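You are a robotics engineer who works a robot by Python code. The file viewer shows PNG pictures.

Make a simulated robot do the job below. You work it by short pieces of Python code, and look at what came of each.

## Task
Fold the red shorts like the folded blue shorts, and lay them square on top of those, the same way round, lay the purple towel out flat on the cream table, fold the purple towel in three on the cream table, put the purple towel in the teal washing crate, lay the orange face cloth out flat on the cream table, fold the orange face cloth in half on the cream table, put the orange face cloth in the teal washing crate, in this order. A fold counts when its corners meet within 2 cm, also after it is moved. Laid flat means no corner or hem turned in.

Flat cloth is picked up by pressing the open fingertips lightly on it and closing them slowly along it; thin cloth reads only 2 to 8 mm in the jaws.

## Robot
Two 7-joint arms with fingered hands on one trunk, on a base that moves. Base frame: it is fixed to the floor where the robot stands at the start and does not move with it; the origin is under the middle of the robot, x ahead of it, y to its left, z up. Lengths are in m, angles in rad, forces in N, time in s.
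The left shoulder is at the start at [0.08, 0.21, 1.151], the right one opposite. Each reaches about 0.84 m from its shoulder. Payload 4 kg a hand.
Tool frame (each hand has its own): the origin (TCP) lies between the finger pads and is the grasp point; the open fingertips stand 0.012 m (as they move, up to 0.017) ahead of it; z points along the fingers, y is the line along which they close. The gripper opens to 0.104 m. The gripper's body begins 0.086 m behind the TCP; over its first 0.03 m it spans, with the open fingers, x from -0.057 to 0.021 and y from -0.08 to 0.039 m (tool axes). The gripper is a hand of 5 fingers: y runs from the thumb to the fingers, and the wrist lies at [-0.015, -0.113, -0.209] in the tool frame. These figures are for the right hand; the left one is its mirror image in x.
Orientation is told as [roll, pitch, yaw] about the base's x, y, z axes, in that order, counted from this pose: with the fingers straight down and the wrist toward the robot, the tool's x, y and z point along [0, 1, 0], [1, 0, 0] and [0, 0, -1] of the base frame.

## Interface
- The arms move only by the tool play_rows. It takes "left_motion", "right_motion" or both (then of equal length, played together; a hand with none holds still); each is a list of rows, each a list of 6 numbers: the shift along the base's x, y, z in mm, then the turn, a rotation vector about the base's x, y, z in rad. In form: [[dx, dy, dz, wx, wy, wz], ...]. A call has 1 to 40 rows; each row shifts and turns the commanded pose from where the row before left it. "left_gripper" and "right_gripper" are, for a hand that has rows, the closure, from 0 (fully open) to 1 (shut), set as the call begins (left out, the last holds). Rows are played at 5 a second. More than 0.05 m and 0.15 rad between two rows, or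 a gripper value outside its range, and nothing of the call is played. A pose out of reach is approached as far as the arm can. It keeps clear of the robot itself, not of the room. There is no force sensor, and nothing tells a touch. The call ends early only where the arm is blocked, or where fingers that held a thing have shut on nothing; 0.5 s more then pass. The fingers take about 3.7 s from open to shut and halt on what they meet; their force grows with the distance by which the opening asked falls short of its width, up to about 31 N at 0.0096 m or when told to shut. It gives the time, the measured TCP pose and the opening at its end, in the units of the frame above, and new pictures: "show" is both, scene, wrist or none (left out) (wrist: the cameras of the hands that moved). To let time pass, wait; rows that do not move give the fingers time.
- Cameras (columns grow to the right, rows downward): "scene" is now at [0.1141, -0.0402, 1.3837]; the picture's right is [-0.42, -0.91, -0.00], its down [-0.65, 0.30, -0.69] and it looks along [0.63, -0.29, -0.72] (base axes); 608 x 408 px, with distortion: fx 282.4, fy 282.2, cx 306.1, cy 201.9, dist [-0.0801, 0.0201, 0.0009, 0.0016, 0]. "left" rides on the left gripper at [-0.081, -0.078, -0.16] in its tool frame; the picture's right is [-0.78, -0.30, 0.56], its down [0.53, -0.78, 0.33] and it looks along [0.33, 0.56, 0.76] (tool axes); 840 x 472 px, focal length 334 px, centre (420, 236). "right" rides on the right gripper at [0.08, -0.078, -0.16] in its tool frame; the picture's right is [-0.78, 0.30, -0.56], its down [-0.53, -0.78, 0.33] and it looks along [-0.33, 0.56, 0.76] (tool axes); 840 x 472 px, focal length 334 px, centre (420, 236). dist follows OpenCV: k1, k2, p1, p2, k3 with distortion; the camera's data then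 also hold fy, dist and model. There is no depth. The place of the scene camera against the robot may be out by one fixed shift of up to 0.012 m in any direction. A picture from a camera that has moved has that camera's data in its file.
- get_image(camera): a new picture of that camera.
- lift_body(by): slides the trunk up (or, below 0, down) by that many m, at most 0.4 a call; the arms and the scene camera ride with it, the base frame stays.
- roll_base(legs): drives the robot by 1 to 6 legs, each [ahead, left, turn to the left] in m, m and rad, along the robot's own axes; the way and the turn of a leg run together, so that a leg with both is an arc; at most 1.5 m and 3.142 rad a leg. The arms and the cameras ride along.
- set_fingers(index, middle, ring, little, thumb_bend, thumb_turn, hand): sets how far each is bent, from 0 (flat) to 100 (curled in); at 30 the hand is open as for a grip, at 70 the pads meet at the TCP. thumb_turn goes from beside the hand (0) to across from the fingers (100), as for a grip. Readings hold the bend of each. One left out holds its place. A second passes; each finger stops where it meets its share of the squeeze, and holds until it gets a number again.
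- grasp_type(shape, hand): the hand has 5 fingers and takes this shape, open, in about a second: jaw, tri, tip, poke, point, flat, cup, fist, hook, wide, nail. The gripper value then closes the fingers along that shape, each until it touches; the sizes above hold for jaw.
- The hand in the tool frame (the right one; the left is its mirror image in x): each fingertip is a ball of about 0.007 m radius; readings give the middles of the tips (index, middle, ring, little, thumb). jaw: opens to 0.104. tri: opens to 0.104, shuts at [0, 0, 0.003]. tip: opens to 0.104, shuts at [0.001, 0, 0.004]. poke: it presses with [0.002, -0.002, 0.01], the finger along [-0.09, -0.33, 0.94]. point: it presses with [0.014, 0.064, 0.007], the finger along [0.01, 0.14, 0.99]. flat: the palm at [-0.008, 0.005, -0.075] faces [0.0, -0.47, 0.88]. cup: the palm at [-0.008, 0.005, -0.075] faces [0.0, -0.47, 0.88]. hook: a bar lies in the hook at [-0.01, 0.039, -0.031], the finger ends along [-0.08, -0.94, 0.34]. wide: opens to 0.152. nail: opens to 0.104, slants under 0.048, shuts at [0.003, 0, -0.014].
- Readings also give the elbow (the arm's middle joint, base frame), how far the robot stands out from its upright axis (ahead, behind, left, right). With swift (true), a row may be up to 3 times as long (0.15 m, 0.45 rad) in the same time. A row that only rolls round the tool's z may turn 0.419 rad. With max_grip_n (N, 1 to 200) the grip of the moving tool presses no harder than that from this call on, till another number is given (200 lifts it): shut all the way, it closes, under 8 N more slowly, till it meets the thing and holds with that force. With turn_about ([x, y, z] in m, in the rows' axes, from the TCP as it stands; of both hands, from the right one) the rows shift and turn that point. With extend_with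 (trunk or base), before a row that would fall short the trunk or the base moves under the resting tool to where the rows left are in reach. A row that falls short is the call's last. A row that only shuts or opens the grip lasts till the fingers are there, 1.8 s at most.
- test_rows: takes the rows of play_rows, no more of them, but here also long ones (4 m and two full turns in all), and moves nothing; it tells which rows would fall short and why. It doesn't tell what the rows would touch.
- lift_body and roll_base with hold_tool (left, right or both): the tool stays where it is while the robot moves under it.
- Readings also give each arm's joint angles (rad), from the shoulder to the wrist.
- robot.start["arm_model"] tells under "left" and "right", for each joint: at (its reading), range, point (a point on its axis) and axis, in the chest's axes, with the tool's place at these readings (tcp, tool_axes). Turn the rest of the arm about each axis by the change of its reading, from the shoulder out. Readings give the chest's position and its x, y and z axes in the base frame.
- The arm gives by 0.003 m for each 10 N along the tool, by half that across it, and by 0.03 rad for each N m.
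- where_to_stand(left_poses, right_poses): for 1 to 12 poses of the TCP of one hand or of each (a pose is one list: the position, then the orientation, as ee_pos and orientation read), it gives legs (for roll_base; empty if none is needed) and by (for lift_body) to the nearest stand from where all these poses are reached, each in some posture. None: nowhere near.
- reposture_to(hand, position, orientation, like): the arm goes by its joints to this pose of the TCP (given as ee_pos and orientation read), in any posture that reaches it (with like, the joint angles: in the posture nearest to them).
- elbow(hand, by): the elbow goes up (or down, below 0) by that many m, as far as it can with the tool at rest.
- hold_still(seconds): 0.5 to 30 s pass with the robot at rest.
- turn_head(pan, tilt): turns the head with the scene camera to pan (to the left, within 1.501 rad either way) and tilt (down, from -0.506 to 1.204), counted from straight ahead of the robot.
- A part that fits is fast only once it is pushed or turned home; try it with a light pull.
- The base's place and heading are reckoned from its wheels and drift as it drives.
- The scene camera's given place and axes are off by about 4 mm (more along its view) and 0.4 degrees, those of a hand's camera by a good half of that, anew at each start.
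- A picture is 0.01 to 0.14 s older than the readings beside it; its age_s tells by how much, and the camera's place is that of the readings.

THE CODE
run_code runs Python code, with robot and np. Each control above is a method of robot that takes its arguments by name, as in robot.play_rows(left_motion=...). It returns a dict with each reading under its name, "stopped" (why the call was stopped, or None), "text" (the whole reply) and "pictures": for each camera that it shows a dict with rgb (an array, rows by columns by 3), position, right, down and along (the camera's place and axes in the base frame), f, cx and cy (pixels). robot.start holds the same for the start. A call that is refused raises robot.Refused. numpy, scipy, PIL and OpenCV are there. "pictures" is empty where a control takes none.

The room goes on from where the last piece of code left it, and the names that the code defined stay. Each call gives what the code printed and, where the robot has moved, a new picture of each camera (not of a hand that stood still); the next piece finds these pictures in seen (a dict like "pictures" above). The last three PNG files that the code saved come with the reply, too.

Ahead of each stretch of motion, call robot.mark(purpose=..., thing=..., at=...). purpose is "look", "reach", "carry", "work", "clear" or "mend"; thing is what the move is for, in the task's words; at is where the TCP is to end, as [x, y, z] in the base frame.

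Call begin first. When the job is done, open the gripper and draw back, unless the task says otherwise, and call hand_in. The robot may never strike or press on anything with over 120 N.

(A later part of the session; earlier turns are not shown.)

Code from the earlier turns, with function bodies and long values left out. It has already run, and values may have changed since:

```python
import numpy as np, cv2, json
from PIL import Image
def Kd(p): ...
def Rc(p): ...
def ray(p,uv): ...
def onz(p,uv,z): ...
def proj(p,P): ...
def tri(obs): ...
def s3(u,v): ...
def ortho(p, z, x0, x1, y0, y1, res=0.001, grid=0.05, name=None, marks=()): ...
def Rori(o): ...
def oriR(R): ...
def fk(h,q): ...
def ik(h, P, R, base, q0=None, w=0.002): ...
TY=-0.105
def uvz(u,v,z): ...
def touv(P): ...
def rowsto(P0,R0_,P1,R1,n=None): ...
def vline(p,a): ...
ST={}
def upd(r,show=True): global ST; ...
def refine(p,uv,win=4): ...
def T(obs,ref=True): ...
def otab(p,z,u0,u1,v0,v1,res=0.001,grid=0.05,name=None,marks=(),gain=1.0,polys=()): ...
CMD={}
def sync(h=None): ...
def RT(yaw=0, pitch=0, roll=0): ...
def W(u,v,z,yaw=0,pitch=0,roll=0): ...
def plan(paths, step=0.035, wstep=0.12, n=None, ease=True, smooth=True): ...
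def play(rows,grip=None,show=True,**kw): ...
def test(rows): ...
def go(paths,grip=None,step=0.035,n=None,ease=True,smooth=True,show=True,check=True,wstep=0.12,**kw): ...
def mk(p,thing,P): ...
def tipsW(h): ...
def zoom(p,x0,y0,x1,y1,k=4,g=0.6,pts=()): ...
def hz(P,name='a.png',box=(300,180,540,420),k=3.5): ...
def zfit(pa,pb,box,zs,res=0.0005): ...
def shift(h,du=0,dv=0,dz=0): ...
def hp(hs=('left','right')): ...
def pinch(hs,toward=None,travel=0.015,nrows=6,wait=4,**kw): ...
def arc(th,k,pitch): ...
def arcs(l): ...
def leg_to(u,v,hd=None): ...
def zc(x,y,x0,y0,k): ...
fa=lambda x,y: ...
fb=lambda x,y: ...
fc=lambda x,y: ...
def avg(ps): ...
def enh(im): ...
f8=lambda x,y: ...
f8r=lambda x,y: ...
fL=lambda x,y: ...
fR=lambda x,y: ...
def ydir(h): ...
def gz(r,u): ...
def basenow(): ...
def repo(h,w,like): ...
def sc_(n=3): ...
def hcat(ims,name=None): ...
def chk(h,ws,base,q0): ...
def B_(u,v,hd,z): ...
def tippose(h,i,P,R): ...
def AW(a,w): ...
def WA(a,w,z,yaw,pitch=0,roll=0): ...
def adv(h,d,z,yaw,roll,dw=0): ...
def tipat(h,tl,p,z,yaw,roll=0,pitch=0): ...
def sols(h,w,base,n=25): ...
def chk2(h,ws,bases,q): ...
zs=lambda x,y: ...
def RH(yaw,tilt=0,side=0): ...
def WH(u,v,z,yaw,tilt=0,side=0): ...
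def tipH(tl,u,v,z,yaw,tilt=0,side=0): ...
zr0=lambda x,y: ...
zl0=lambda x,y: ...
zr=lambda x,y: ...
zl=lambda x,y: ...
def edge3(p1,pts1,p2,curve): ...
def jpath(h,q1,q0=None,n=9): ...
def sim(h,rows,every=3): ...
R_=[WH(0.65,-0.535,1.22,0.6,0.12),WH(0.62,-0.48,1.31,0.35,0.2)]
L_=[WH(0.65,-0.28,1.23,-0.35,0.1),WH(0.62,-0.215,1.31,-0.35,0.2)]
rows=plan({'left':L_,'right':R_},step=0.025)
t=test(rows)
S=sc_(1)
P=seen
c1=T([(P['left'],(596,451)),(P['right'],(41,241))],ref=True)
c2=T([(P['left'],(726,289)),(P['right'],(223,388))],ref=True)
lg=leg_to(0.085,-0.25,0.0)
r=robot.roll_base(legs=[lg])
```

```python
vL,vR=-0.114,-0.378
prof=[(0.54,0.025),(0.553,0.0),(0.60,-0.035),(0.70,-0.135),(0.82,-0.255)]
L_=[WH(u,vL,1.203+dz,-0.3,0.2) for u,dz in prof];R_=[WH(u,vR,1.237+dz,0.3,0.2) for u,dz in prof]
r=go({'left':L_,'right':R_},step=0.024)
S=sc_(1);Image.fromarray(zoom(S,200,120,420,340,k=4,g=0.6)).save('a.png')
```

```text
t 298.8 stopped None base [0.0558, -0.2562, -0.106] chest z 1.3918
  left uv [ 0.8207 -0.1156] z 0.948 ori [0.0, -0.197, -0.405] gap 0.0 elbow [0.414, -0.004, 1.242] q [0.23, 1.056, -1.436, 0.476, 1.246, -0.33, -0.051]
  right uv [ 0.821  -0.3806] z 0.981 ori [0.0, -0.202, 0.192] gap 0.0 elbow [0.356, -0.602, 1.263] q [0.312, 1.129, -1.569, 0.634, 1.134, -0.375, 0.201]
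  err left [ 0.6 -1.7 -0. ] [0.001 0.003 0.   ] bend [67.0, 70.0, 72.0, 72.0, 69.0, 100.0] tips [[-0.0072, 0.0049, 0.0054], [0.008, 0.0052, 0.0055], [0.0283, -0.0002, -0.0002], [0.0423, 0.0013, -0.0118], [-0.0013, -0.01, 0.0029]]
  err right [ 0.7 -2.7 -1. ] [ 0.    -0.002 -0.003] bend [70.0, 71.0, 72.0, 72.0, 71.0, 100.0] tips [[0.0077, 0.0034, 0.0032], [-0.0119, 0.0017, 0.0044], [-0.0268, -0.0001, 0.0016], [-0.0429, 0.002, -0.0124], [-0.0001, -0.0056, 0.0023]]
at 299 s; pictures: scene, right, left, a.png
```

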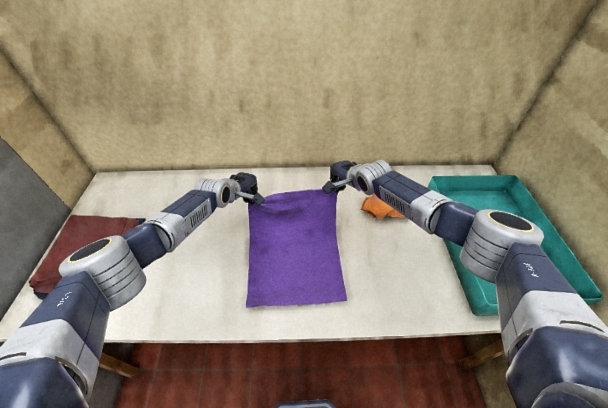

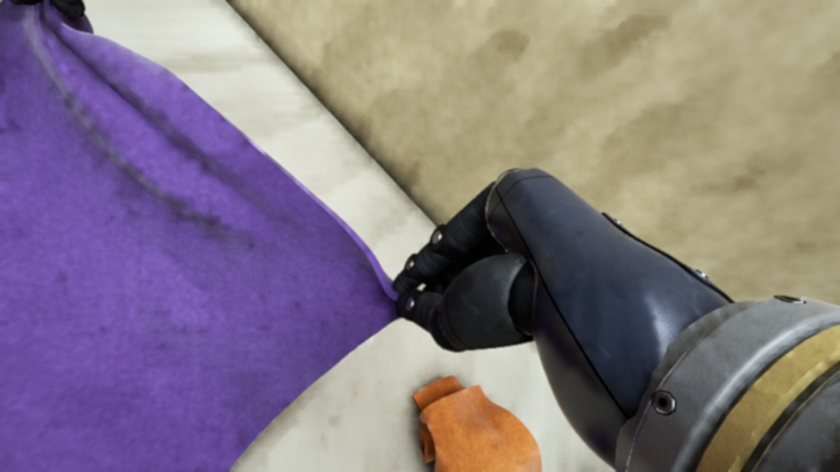

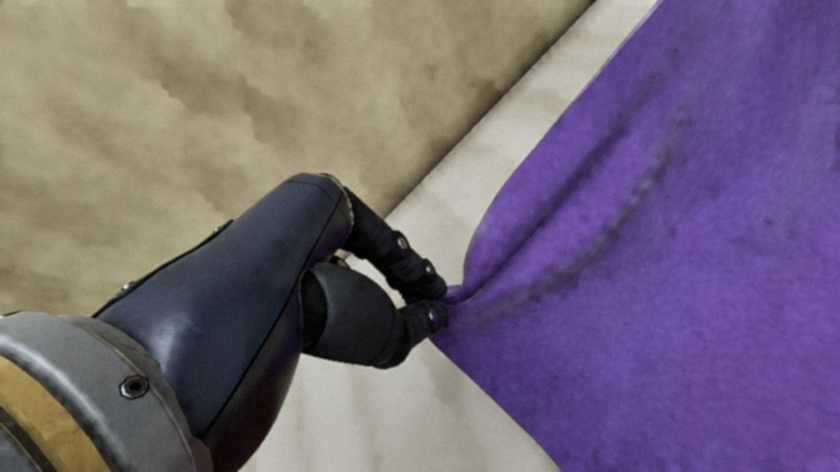

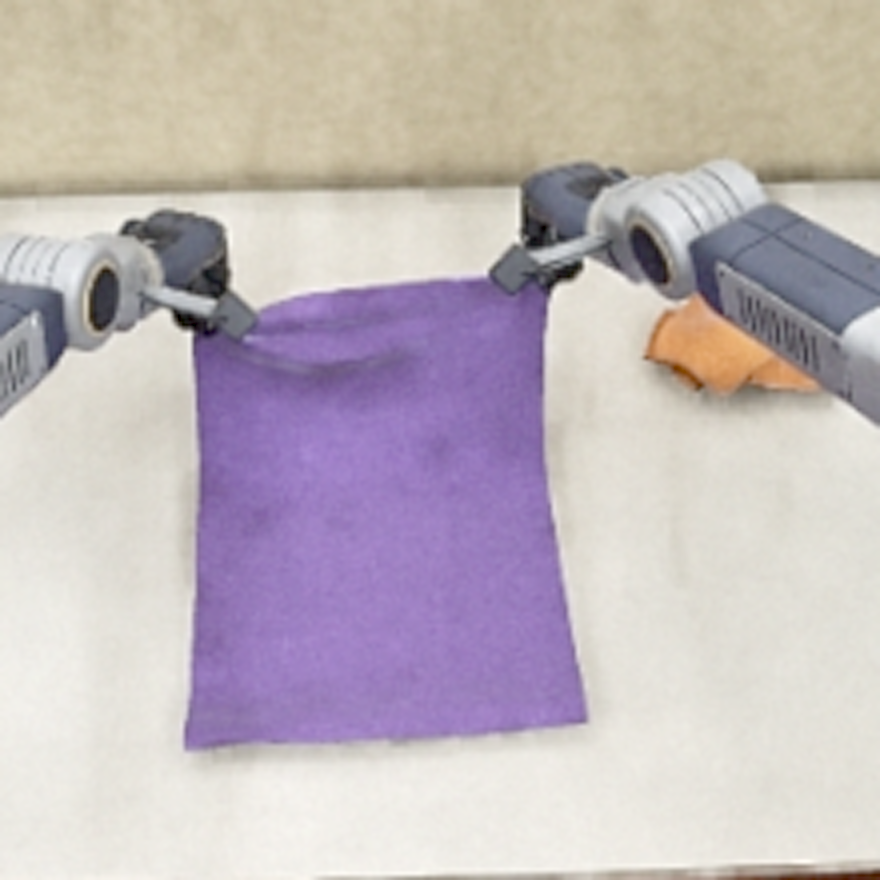

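```python
r=robot.lift_body(by=-0.2,hold_tool='both');upd(r,False)
r=robot.roll_base(legs=[[0.15,0,0]],hold_tool='both');upd(r);sync()
print(touv(np.r_[ST['robot x, y, heading'][:2],0]),ST['robot x, y, heading'][2]-TY)
S=sc_(3);otab(S,0.803,0.42,1.1,-0.55,0.05,res=0.0008,gain=1.4,name='a.png');
```

```text
t 306.0 stopped None base [0.2047, -0.2756, -0.102] chest z 1.1911
  left uv [ 0.8156 -0.1154] z 0.9492 ori [0.002, -0.199, -0.407] gap 0.0 elbow [0.511, 0.134, 1.115] q [0.813, 1.314, -1.559, 1.702, 0.782, -0.932, 0.745]
  right uv [ 0.8158 -0.3799] z 0.9821 ori [0.0, -0.202, 0.19] gap 0.0 elbow [0.427, -0.737, 1.154] q [0.813, 1.447, -1.559, 1.726, 0.878, -0.937, 0.801]
[ 0.2325 -0.2526] 0.0030000000000000027
at 306 s; pictures: scene, right, left, a.png
```

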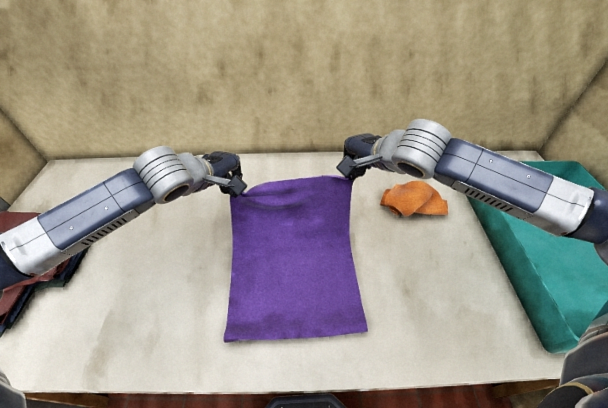

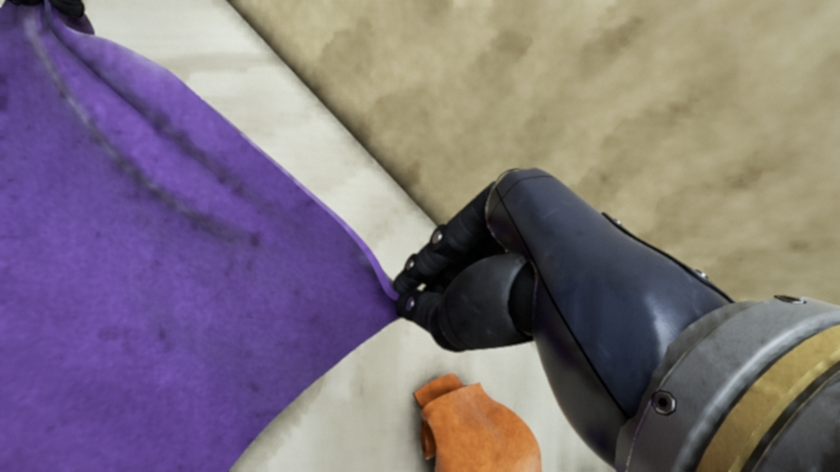

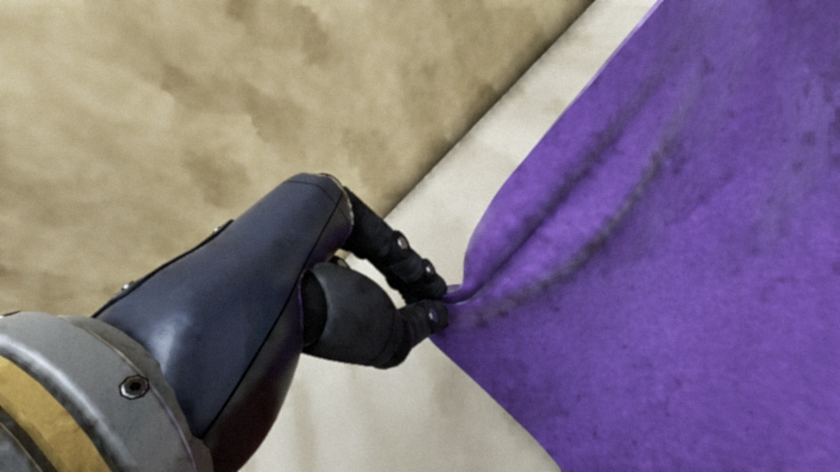

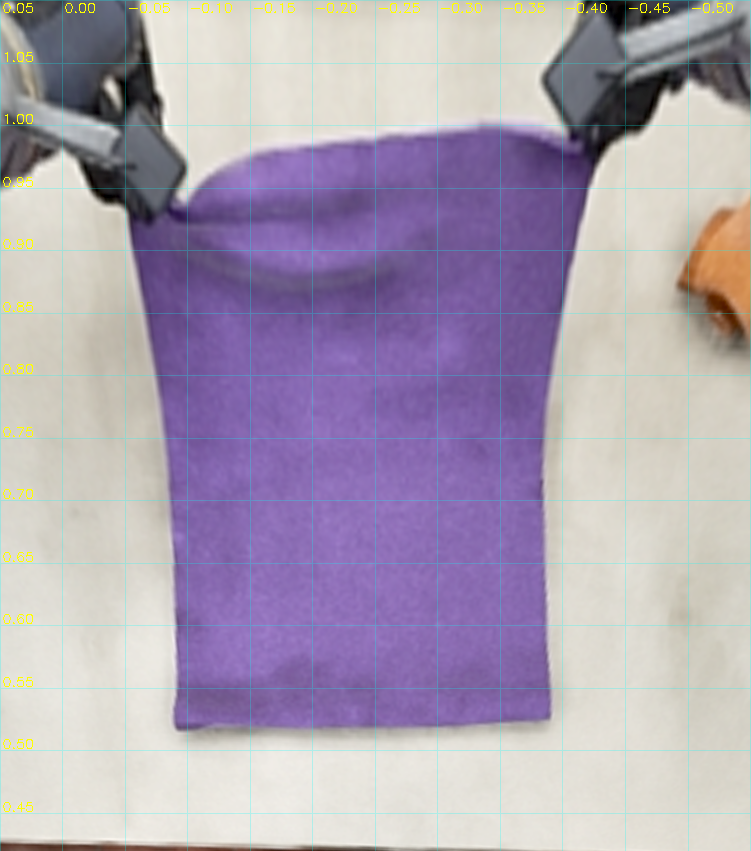

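```python
L_=[WH(0.885,-0.111,0.88,-0.2,0.15),WH(0.938,-0.107,0.824,-0.1,0.1)];R_=[WH(0.905,-0.379,0.895,0.2,0.15),WH(0.976,-0.378,0.824,0.1,0.1)]
r=go({'left':L_,'right':R_},step=0.024,show=False)
mk('clear','purple towel, laid out flat',uvz(0.98,-0.378,0.88))
r=go({'left':[WH(0.953,-0.106,0.826,-0.1,0.1)],'right':[WH(0.985,-0.378,0.826,0.1,0.1)]},grip={'left':0.6,'right':0.62},n=7,ease=False,show=False)
r=go({'left':[WH(0.957,-0.106,0.85,-0.1,0.1),WH(0.95,-0.106,0.885,-0.1,0.1)],'right':[WH(0.988,-0.378,0.85,0.1,0.1),WH(0.96,-0.378,0.885,0.1,0.1)]},n=5)
P=hp();S=sc_(3);T5=dict(P,scene=S)
otab(S,0.803,0.42,1.1,-0.55,0.05,res=0.0008,gain=1.4,name='a.png');
hcat([otab(P['left'],0.804,0.8,1.05,-0.3,-0.04,res=0.0004,grid=0.02,gain=1.6),otab(P['right'],0.804,0.8,1.05,-0.44,-0.18,res=0.0004,grid=0.02,gain=1.6)],'b.png');
```

```text
t 313.2 stopped None base [0.2045, -0.2755, -0.102] chest z 1.191
  left uv [ 0.952  -0.1066] z 0.8842 ori [-0.002, -0.098, -0.208] gap 0.043 elbow [0.575, 0.03, 1.108] q [0.391, 1.297, -1.489, 0.923, 0.902, -0.81, 0.607]
  right uv [ 0.9606 -0.3788] z 0.8843 ori [-0.003, -0.101, -0.005] gap 0.0395 elbow [0.516, -0.634, 1.123] q [0.349, 1.342, -1.571, 0.873, 0.96, -0.775, 0.653]
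  err left [ 1.9 -0.8 -0.8] [-0.002  0.002 -0.003] bend [54.0, 54.0, 54.0, 54.0, 53.0, 100.0] tips [[-0.0057, 0.0279, 0.0023], [0.0112, 0.0277, 0.0036], [0.0269, 0.0279, 0.0002], [0.0426, 0.0309, -0.0116], [0.0002, -0.0284, 0.0031]]
  err right [ 0.5 -0.9 -0.7] [-0.003 -0.001 -0.   ] bend [55.0, 54.0, 55.0, 55.0, 54.0, 100.0] tips [[0.0059, 0.0267, 0.0035], [-0.0108, 0.0268, 0.0034], [-0.0273, 0.028, -0.0005], [-0.0426, 0.029, -0.0125], [0.0001, -0.0284, 0.0034]]
at 313 s; pictures: scene, right, left, a.png, b.png
```

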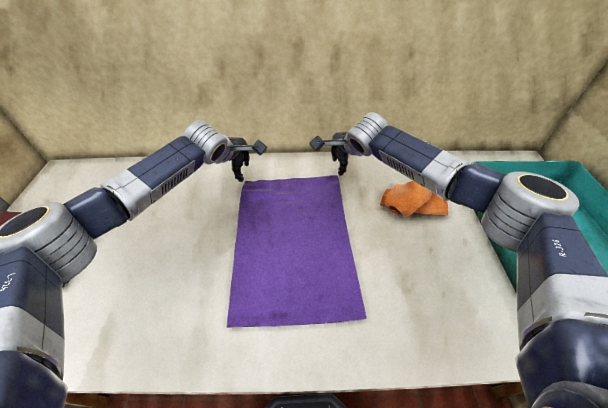

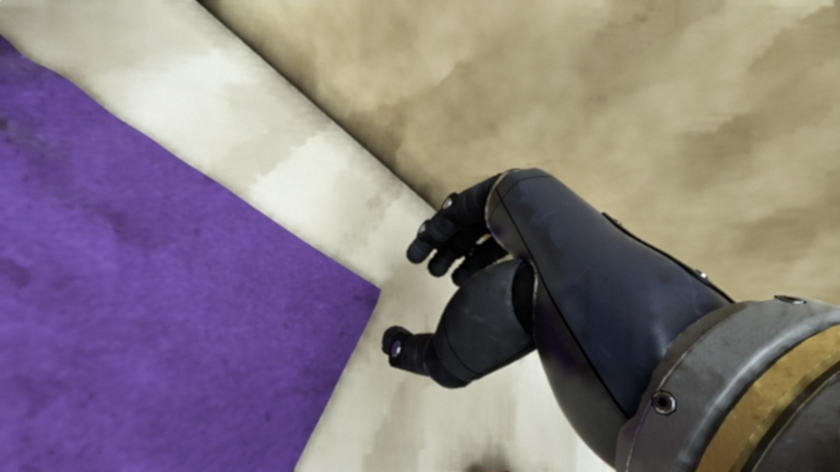

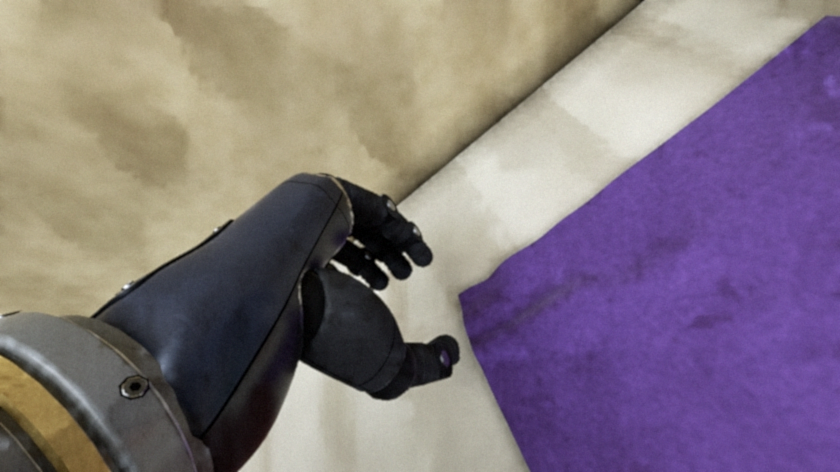

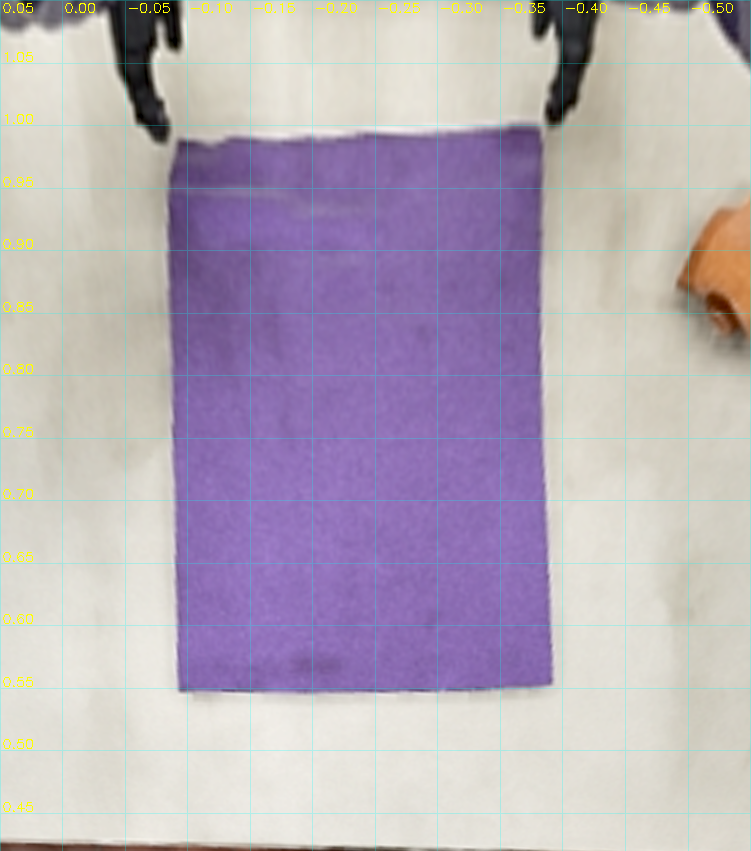

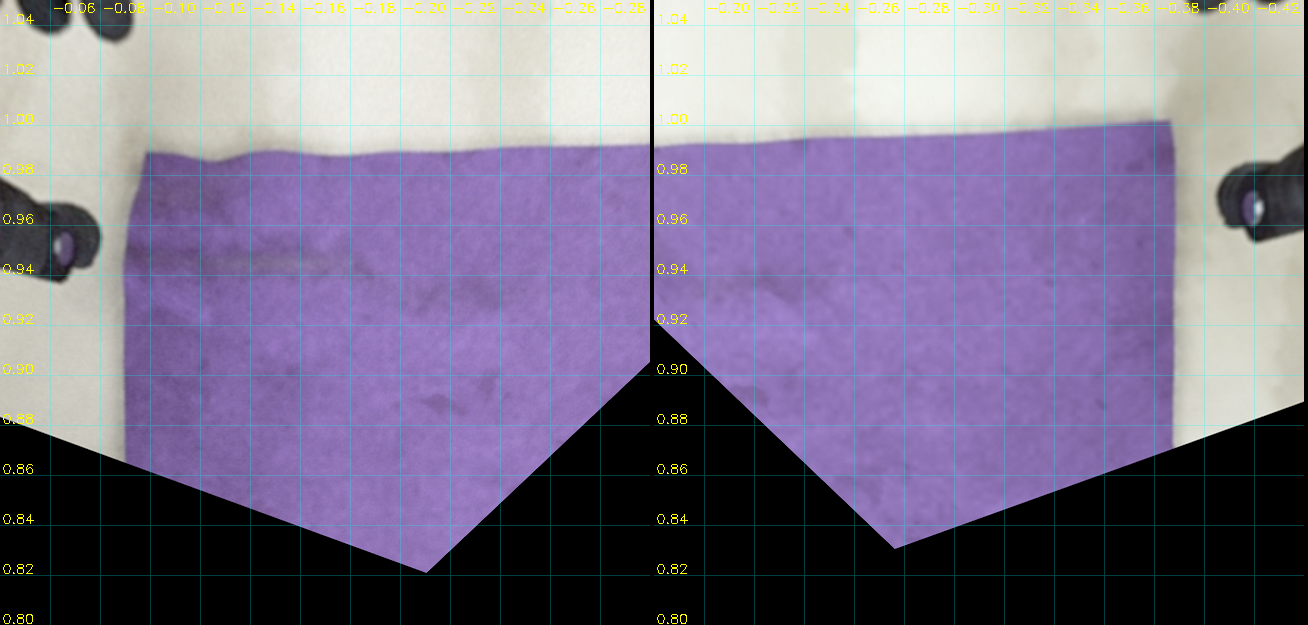

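```python
wL=WH(0.956,-0.112,0.8138,0.0,0.02);wR=WH(0.9685,-0.367,0.8138,0.02,0.02)
mk('reach','purple towel, far corners',wR[0])
robot.hold_still(seconds=1.0)
r=go({'left':[WH(0.955,-0.111,0.835,0,0.03),wL],'right':[WH(0.967,-0.368,0.835,0.02,0.03),wR]},grip={'left':0.64,'right':0.64},n=7,show=False)
for h in('left','right'): print([(touv(t),round(t[2],4)) for t in tipsW(h)[[0,1,4]]])
r=pinch(['left','right'],'thumb',0.015,5,3,show=False)
for h in('left','right'): print(ST[h+'_finger_gap'],[(touv(t),round(t[2],4)) for t in tipsW(h)[[0,1,4]]])
mk('work','purple towel, far third folded in',uvz(0.76,-0.37,0.825))
r=go({'left':[shift('left',-0.004,0,0.012),shift('left',-0.02,0,0.035)],'right':[shift('right',-0.004,0,0.012),shift('right',-0.02,0,0.035)]},n=4)
P=hp();T6=dict(P)
Image.fromarray(np.hstack([zoom(P['left'],320,180,600,440,k=3.2),zoom(P['right'],260,160,540,420,k=3.2)])).save('b.png')
```

```text
[(array([ 0.9838, -0.1187]), np.float64(0.8112)), (array([ 0.9829, -0.1007]), np.float64(0.8115)), (array([ 0.9305, -0.1132]), np.float64(0.811))]
[(array([ 0.9941, -0.3608]), np.float64(0.8113)), (array([ 0.9961, -0.3781]), np.float64(0.8124)), (array([ 0.9437, -0.3678]), np.float64(0.8109))]
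0.0 [(array([ 0.9498, -0.122 ]), np.float64(0.8103)), (array([ 0.9497, -0.1043]), np.float64(0.812)), (array([ 0.9352, -0.1162]), np.float64(0.8132))]
0.0 [(array([ 0.9552, -0.3608]), np.float64(0.8112)), (array([ 0.9561, -0.3786]), np.float64(0.8119)), (array([ 0.9563, -0.37  ]), np.float64(0.8155))]
t 319.8 stopped None base [0.2045, -0.2755, -0.102] chest z 1.1916
  left uv [ 0.9222 -0.1123] z 0.8484 ori [0.002, -0.023, -0.106] gap 0.0 elbow [0.573, 0.027, 1.099] q [0.382, 1.257, -1.548, 0.972, 0.826, -0.892, 0.805]
  right uv [ 0.9344 -0.3677] z 0.8486 ori [-0.004, -0.023, -0.085] gap 0.0 elbow [0.517, -0.625, 1.111] q [0.318, 1.297, -1.6, 0.892, 0.899, -0.85, 0.799]
  err left [ 1.2 -0.4 -0.4] [ 0.002 -0.003 -0.001] bend [66.0, 71.0, 72.0, 72.0, 70.0, 100.0] tips [[-0.0072, 0.007, 0.0058], [0.013, 0.0034, 0.0023], [0.0277, -0.0001, 0.0008], [0.0433, 0.0018, -0.0126], [-0.002, -0.0057, 0.0033]]
  err right [ 0.8 -0.5 -0.2] [-0.004 -0.003 -0.   ] bend [70.0, 71.0, 71.0, 71.0, 72.0, 100.0] tips [[0.0079, 0.0015, 0.0048], [-0.0125, 0.0029, 0.0047], [-0.0279, 0.0038, -0.0004], [-0.0429, 0.0064, -0.0127], [-0.0023, 0.0021, -0.0004]]
at 320 s; pictures: scene, right, left, b.png
```

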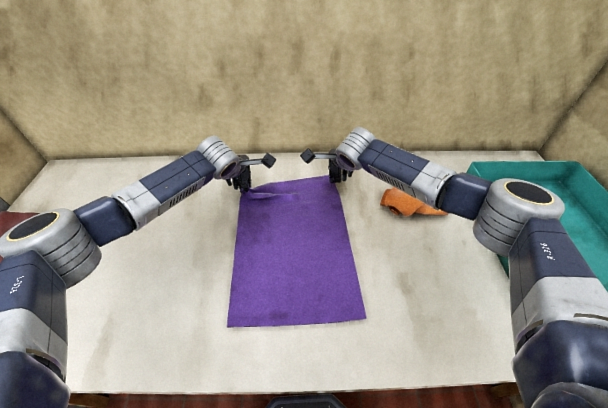

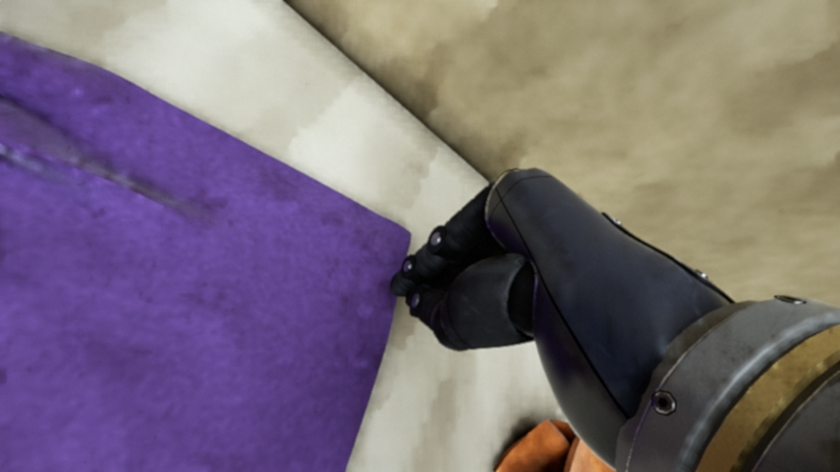

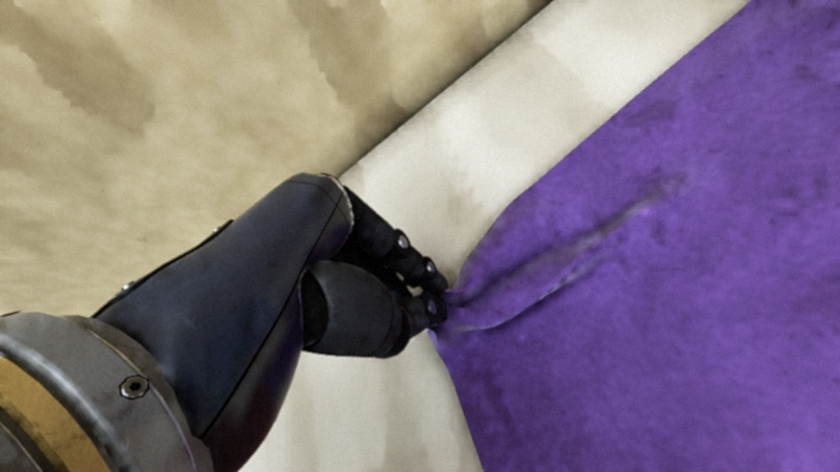

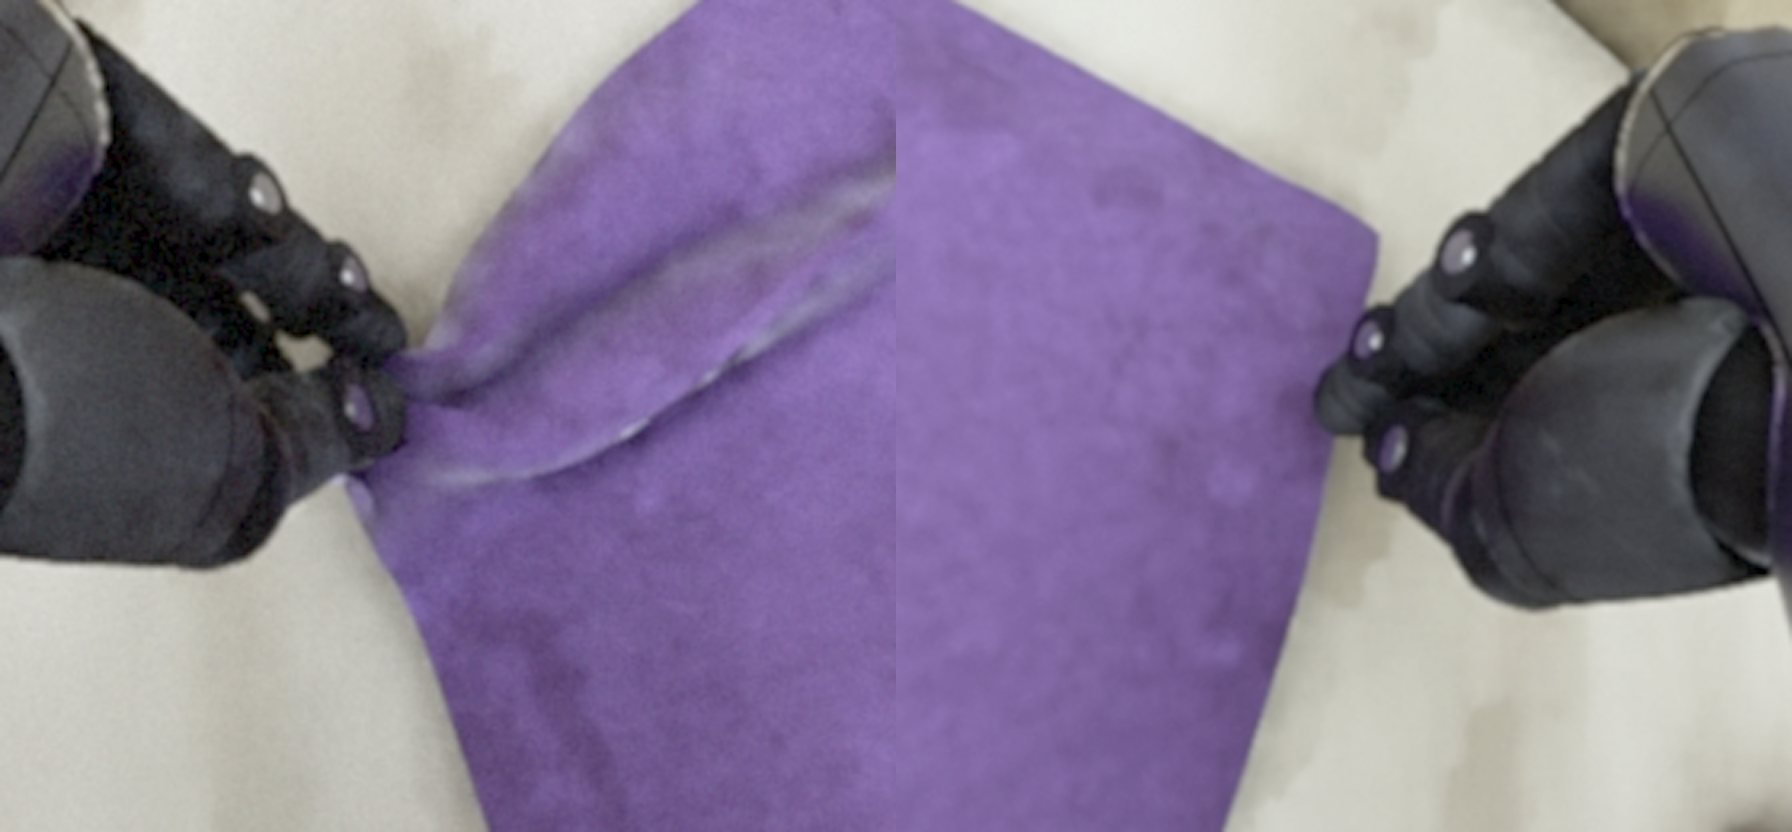

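```python
cr=touv(onz(P['right'],(411,234),0.804));print(cr)
mk('mend','purple towel, far right corner pinched anew',uvz(cr[0]-0.036,cr[1]+0.02,0.813))
c0=np.array([cr[0]-0.037,cr[1]+0.020])
go({'right':[WH(*c0,0.838,0.02,0.02)]},grip={'right':0.57},n=7,show=False)
go({'right':[WH(*c0,0.8128,0.02,0.02)]},n=4,show=False)
print([(touv(t),round(t[2],4)) for t in tipsW('right')[[0,1,4]]])
for g,d in [(0.61,0.003),(0.65,0.003),(0.69,0.003)]:
    play({'right':[list(np.r_[uvz(-d,0,0)*500,0,0,0])]*2},{'right':g},show=False)
    print([(touv(t),round(t[2],4)) for t in tipsW('right')[[0,1,4]]])
P=hp(('right',));Image.fromarray(zoom(P['right'],260,160,540,420,k=3.2)).save('b.png')
```

```text
[ 1.0048 -0.3694]
[(array([ 0.9966, -0.3425]), np.float64(0.8113)), (array([ 0.9981, -0.3599]), np.float64(0.8115)), (array([ 0.9386, -0.3506]), np.float64(0.8107))]
[(array([ 0.985 , -0.3436]), np.float64(0.8103)), (array([ 0.9883, -0.36  ]), np.float64(0.8111)), (array([ 0.9536, -0.3484]), np.float64(0.8132))]
[(array([ 0.9884, -0.343 ]), np.float64(0.8109)), (array([ 0.9882, -0.3601]), np.float64(0.8107)), (array([ 0.9381, -0.3502]), np.float64(0.8112))]
[(array([ 0.976, -0.342]), np.float64(0.8114)), (array([ 0.9787, -0.3598]), np.float64(0.8103)), (array([ 0.9492, -0.3479]), np.float64(0.812))]
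at 326 s; pictures: scene, right, b.png
```

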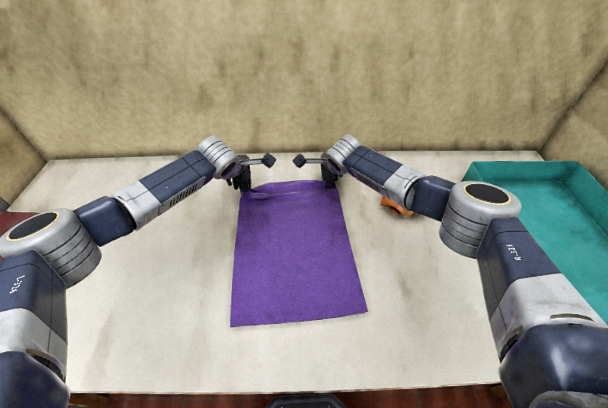

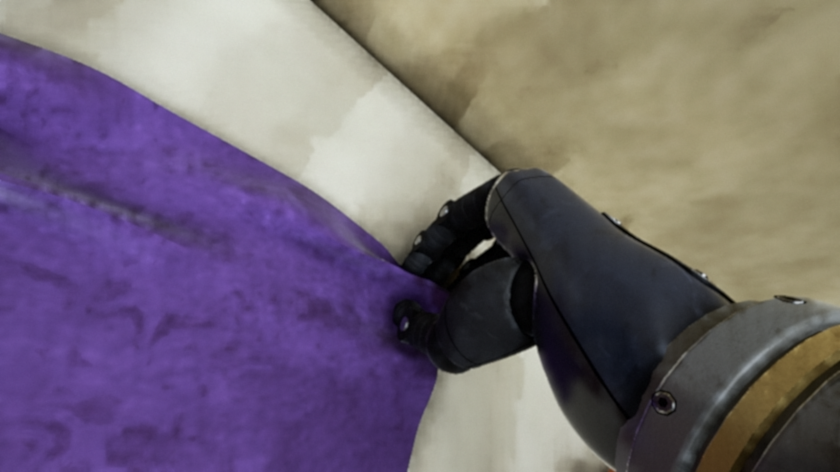

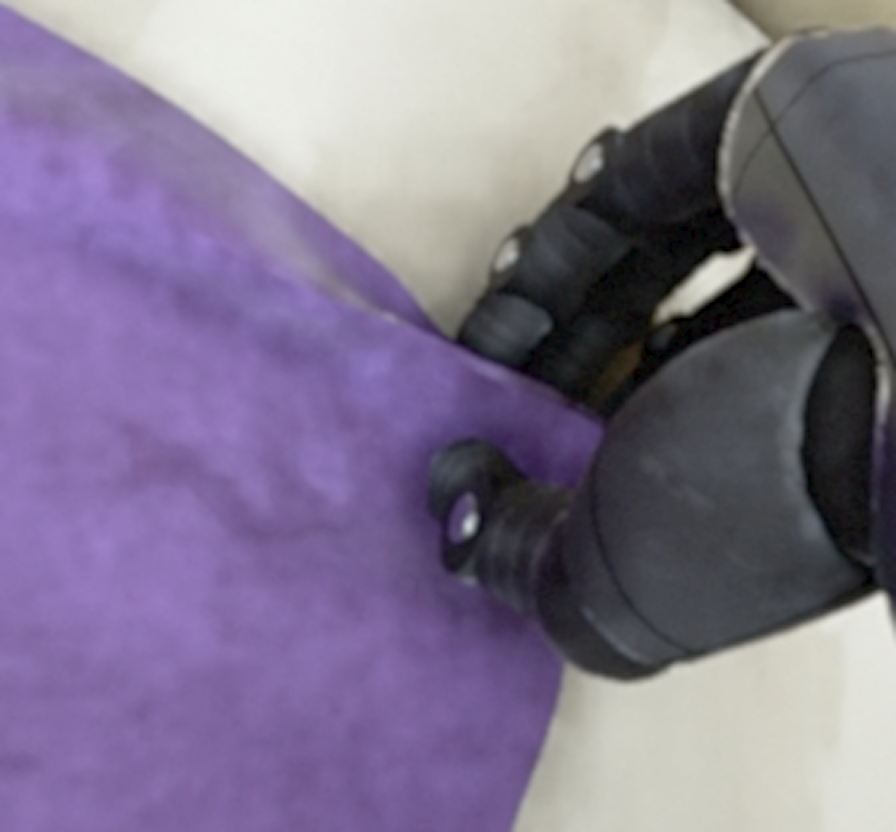

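```python
r=pinch(['right'],'thumb',0.005,2,4,show=False)
print(ST['right_finger_gap'],[(touv(t),round(t[2],4)) for t in tipsW('right')[[0,1,4]]])
mk('work','purple towel, far third folded in',uvz(0.76,-0.37,0.825))
r=go({'right':[shift('right',-0.004,0,0.012),shift('right',-0.02,-0.004,0.035)]},n=4)
P=hp();S=sc_(3);T7=dict(P,scene=S)
Image.fromarray(np.hstack([zoom(P['left'],320,180,600,440,k=3.2),zoom(P['right'],260,160,540,420,k=3.2)])).save('b.png')
otab(S,0.803,0.5,1.05,-0.45,-0.03,res=0.0007,gain=1.4,name='a.png');
```

```text
0.0046 [(array([ 0.9657, -0.3405]), np.float64(0.8109)), (array([ 0.9612, -0.3596]), np.float64(0.8119)), (array([ 0.9527, -0.3458]), np.float64(0.8148))]
t 329.7 stopped None base [0.2045, -0.2756, -0.102] chest z 1.1908
  left uv [ 0.9222 -0.1125] z 0.8481 ori [0.002, -0.021, -0.106] gap 0.0 elbow [0.573, 0.027, 1.098] q [0.382, 1.258, -1.548, 0.974, 0.827, -0.894, 0.803]
  right uv [ 0.9342 -0.3526] z 0.8473 ori [-0.004, -0.023, -0.085] gap 0.0018 elbow [0.523, -0.615, 1.114] q [0.281, 1.309, -1.621, 0.876, 0.906, -0.85, 0.834]
  err right [ 0.5  0.8 -0.5] [-0.004 -0.003 -0.   ] bend [65.0, 71.0, 71.0, 71.0, 71.0, 100.0] tips [[0.0071, 0.0131, 0.0047], [-0.0126, 0.0056, 0.002], [-0.0278, 0.0021, 0.0006], [-0.0427, 0.004, -0.0115], [0.0029, -0.0013, -0.0009]]
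at 330 s; pictures: scene, right, b.png, a.png
```

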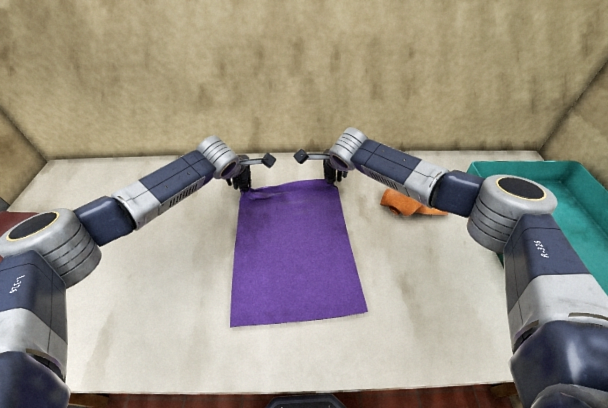

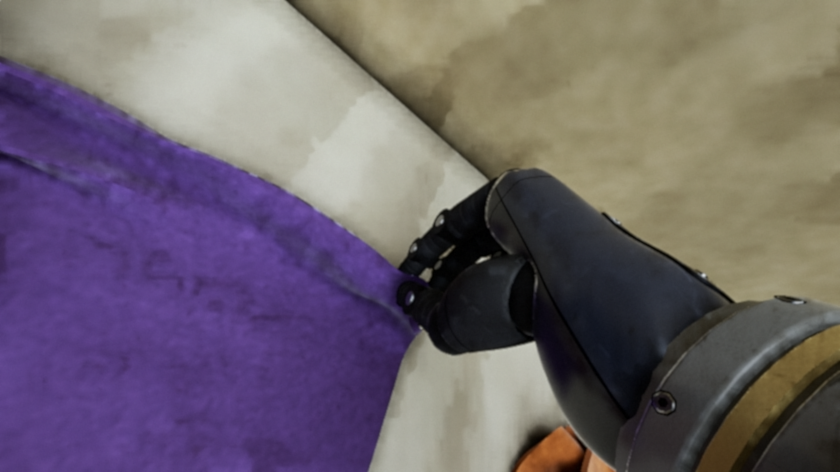

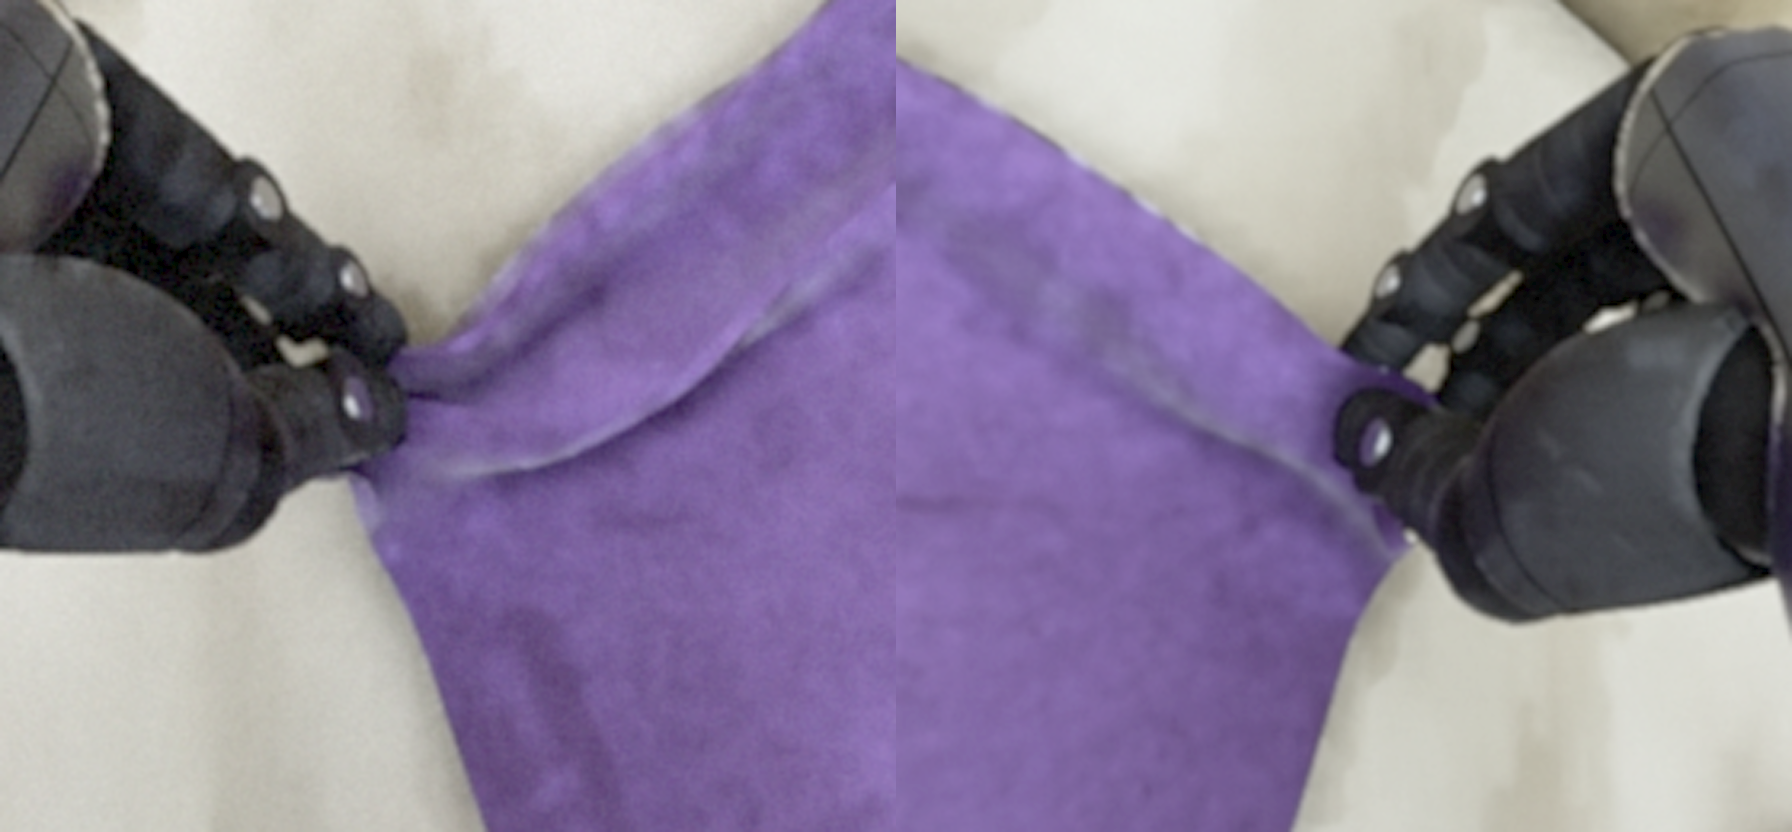

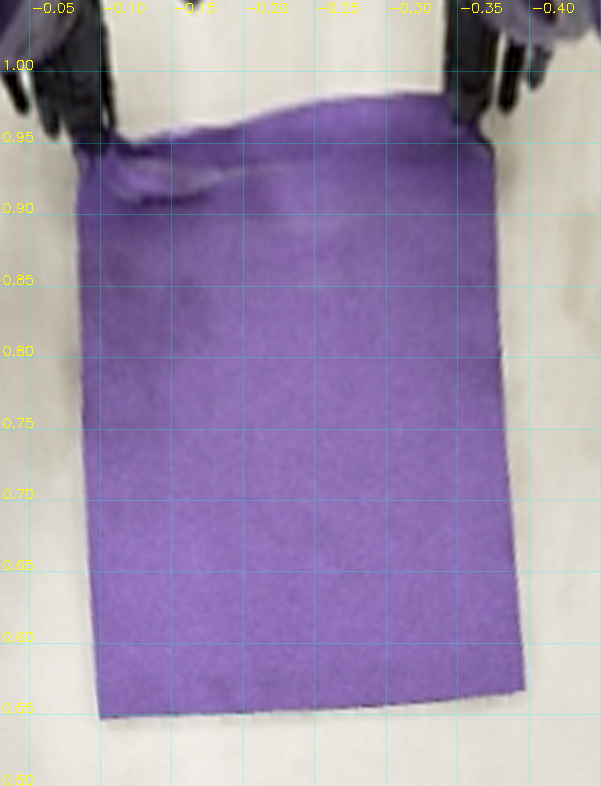

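```python
s=sc_(3); hh=hp()
otab(s,0.805,0.42,1.13,-0.8,0.1,res=0.001,name='o.png',gain=1.3)
Image.fromarray(hh['left']['rgb']).save('l.png');Image.fromarray(hh['right']['rgb']).save('r.png')
for h in('left','right'): print(h,touv(CMD[h][0]),CMD[h][0][2],ST[h+'_finger_gap'],ST[h+'_fingertips'],[ (touv(t),round(t[2],3)) for t in tipsW(h)])
```

```text
left [ 0.921 -0.112] 0.8488 0.0 [[-0.0072, 0.007, 0.0058], [0.0132, 0.0015, 0.0028], [0.0277, -0.0001, 0.0008], [0.0433, 0.0018, -0.0126], [-0.0016, -0.0052, 0.0041]] [(array([ 0.9293, -0.1197]), np.float64(0.842)), (array([ 0.9237, -0.0993]), np.float64(0.845)), (array([ 0.9221, -0.0848]), np.float64(0.847)), (array([ 0.9237, -0.0692]), np.float64(0.861)), (array([ 0.9171, -0.1141]), np.float64(0.844))]
right [ 0.9338 -0.3535] 0.8478 0.0018 [[0.0071, 0.0131, 0.0047], [-0.0126, 0.0056, 0.002], [-0.0278, 0.0021, 0.0006], [-0.0427, 0.004, -0.0115], [0.0029, -0.0013, -0.0009]] [(array([ 0.9473, -0.3453]), np.float64(0.843)), (array([ 0.9401, -0.3651]), np.float64(0.845)), (array([ 0.9369, -0.3804]), np.float64(0.847)), (array([ 0.9388, -0.3952]), np.float64(0.859)), (array([ 0.9328, -0.3498]), np.float64(0.848))]
at 330 s; pictures: o.png, l.png, r.png
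```

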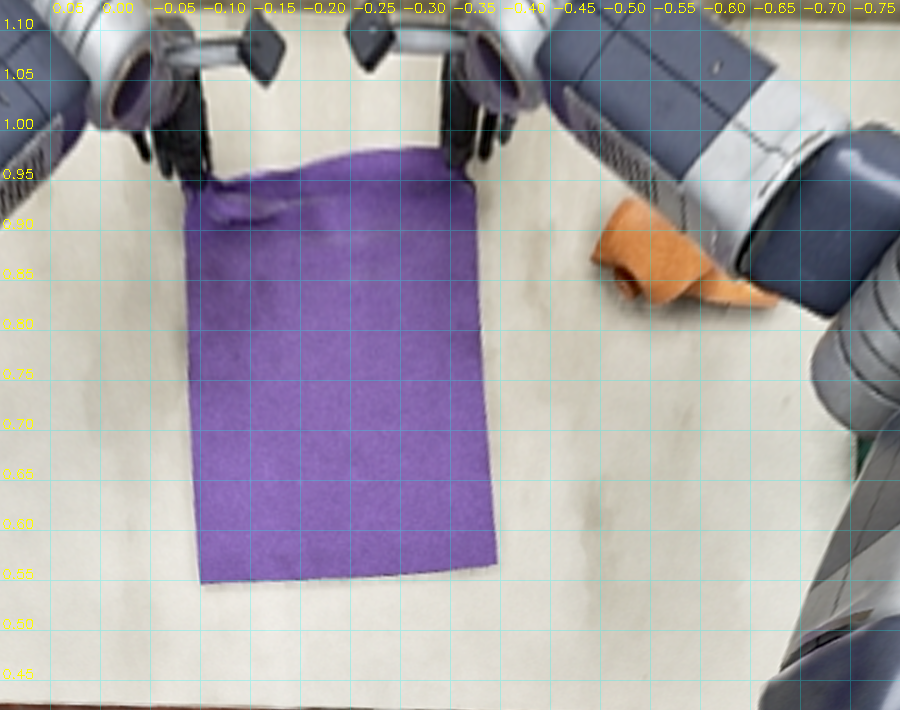

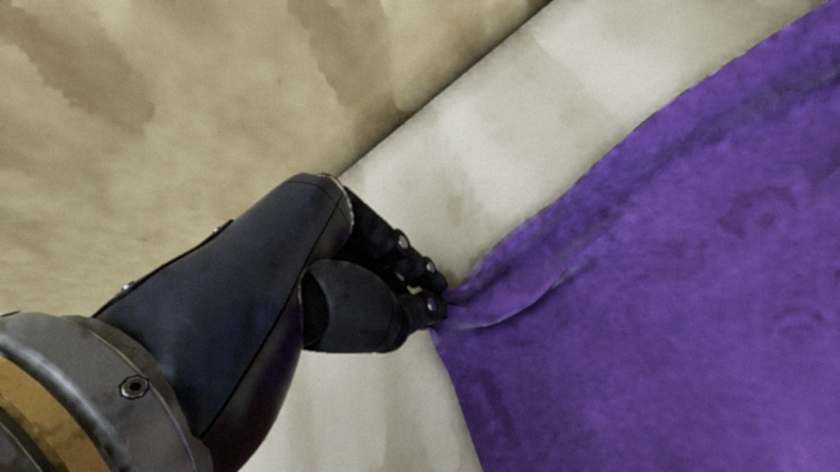

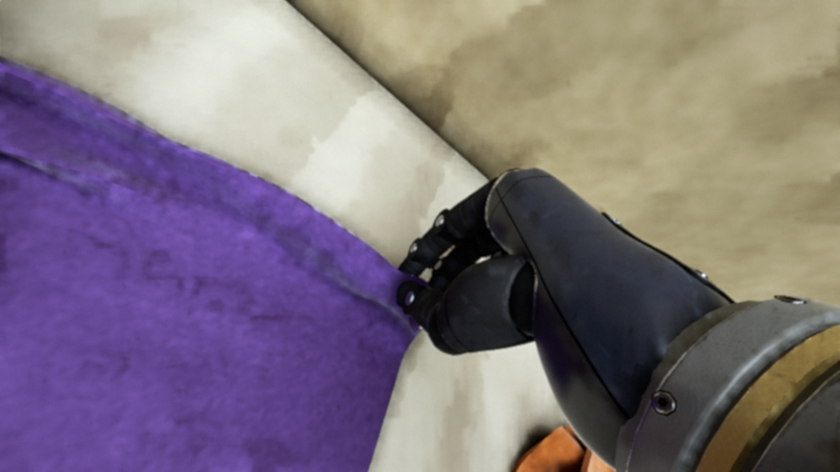

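```python
mk('work','purple towel',uvz(0.768,-0.111,0.836))
pl=[W(0.890,-0.108,0.876,0.02),W(0.850,-0.107,0.896,0.04),W(0.808,-0.109,0.872,0.05),W(0.770,-0.111,0.838,0.055)]
pr=[W(0.905,-0.355,0.875,0.03),W(0.866,-0.358,0.894,0.04),W(0.826,-0.360,0.871,0.05),W(0.790,-0.362,0.838,0.055)]
r=go({'left':pl,'right':pr},step=0.016)
s=sc_(3); hh=hp()
otab(s,0.807,0.5,1.0,-0.5,0.0,res=0.0006,name='o.png',gain=1.3)
```

```text
t 332.8 stopped None base [0.2045, -0.2755, -0.102] chest z 1.1915
  left uv [ 0.7711 -0.1123] z 0.8378 ori [0.0, 0.003, -0.047] gap 0.0 elbow [0.52, 0.102, 1.074] q [0.707, 1.157, -1.726, 1.646, 0.543, -1.175, 1.208]
  right uv [ 0.7904 -0.3612] z 0.8379 ori [0.0, -0.004, -0.052] gap 0.0018 elbow [0.461, -0.694, 1.1] q [0.628, 1.246, -1.773, 1.564, 0.635, -1.049, 1.173]
  err left [ 1.  -1.4 -0.2] [0.    0.003 0.003] bend [65.0, 71.0, 72.0, 72.0, 70.0, 100.0] tips [[-0.0072, 0.007, 0.0058], [0.0132, 0.0015, 0.0028], [0.0277, -0.0001, 0.0008], [0.0433, 0.0018, -0.0126], [-0.0021, -0.0048, 0.0032]]
  err right [ 0.5  0.7 -0.1] [-0.    -0.004 -0.002] bend [65.0, 71.0, 71.0, 71.0, 71.0, 100.0] tips [[0.0071, 0.0131, 0.0047], [-0.0126, 0.0056, 0.002], [-0.0278, 0.0021, 0.0006], [-0.0427, 0.004, -0.0115], [0.0029, -0.0013, -0.0009]]
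at 333 s; pictures: scene, right, left, o.png
```

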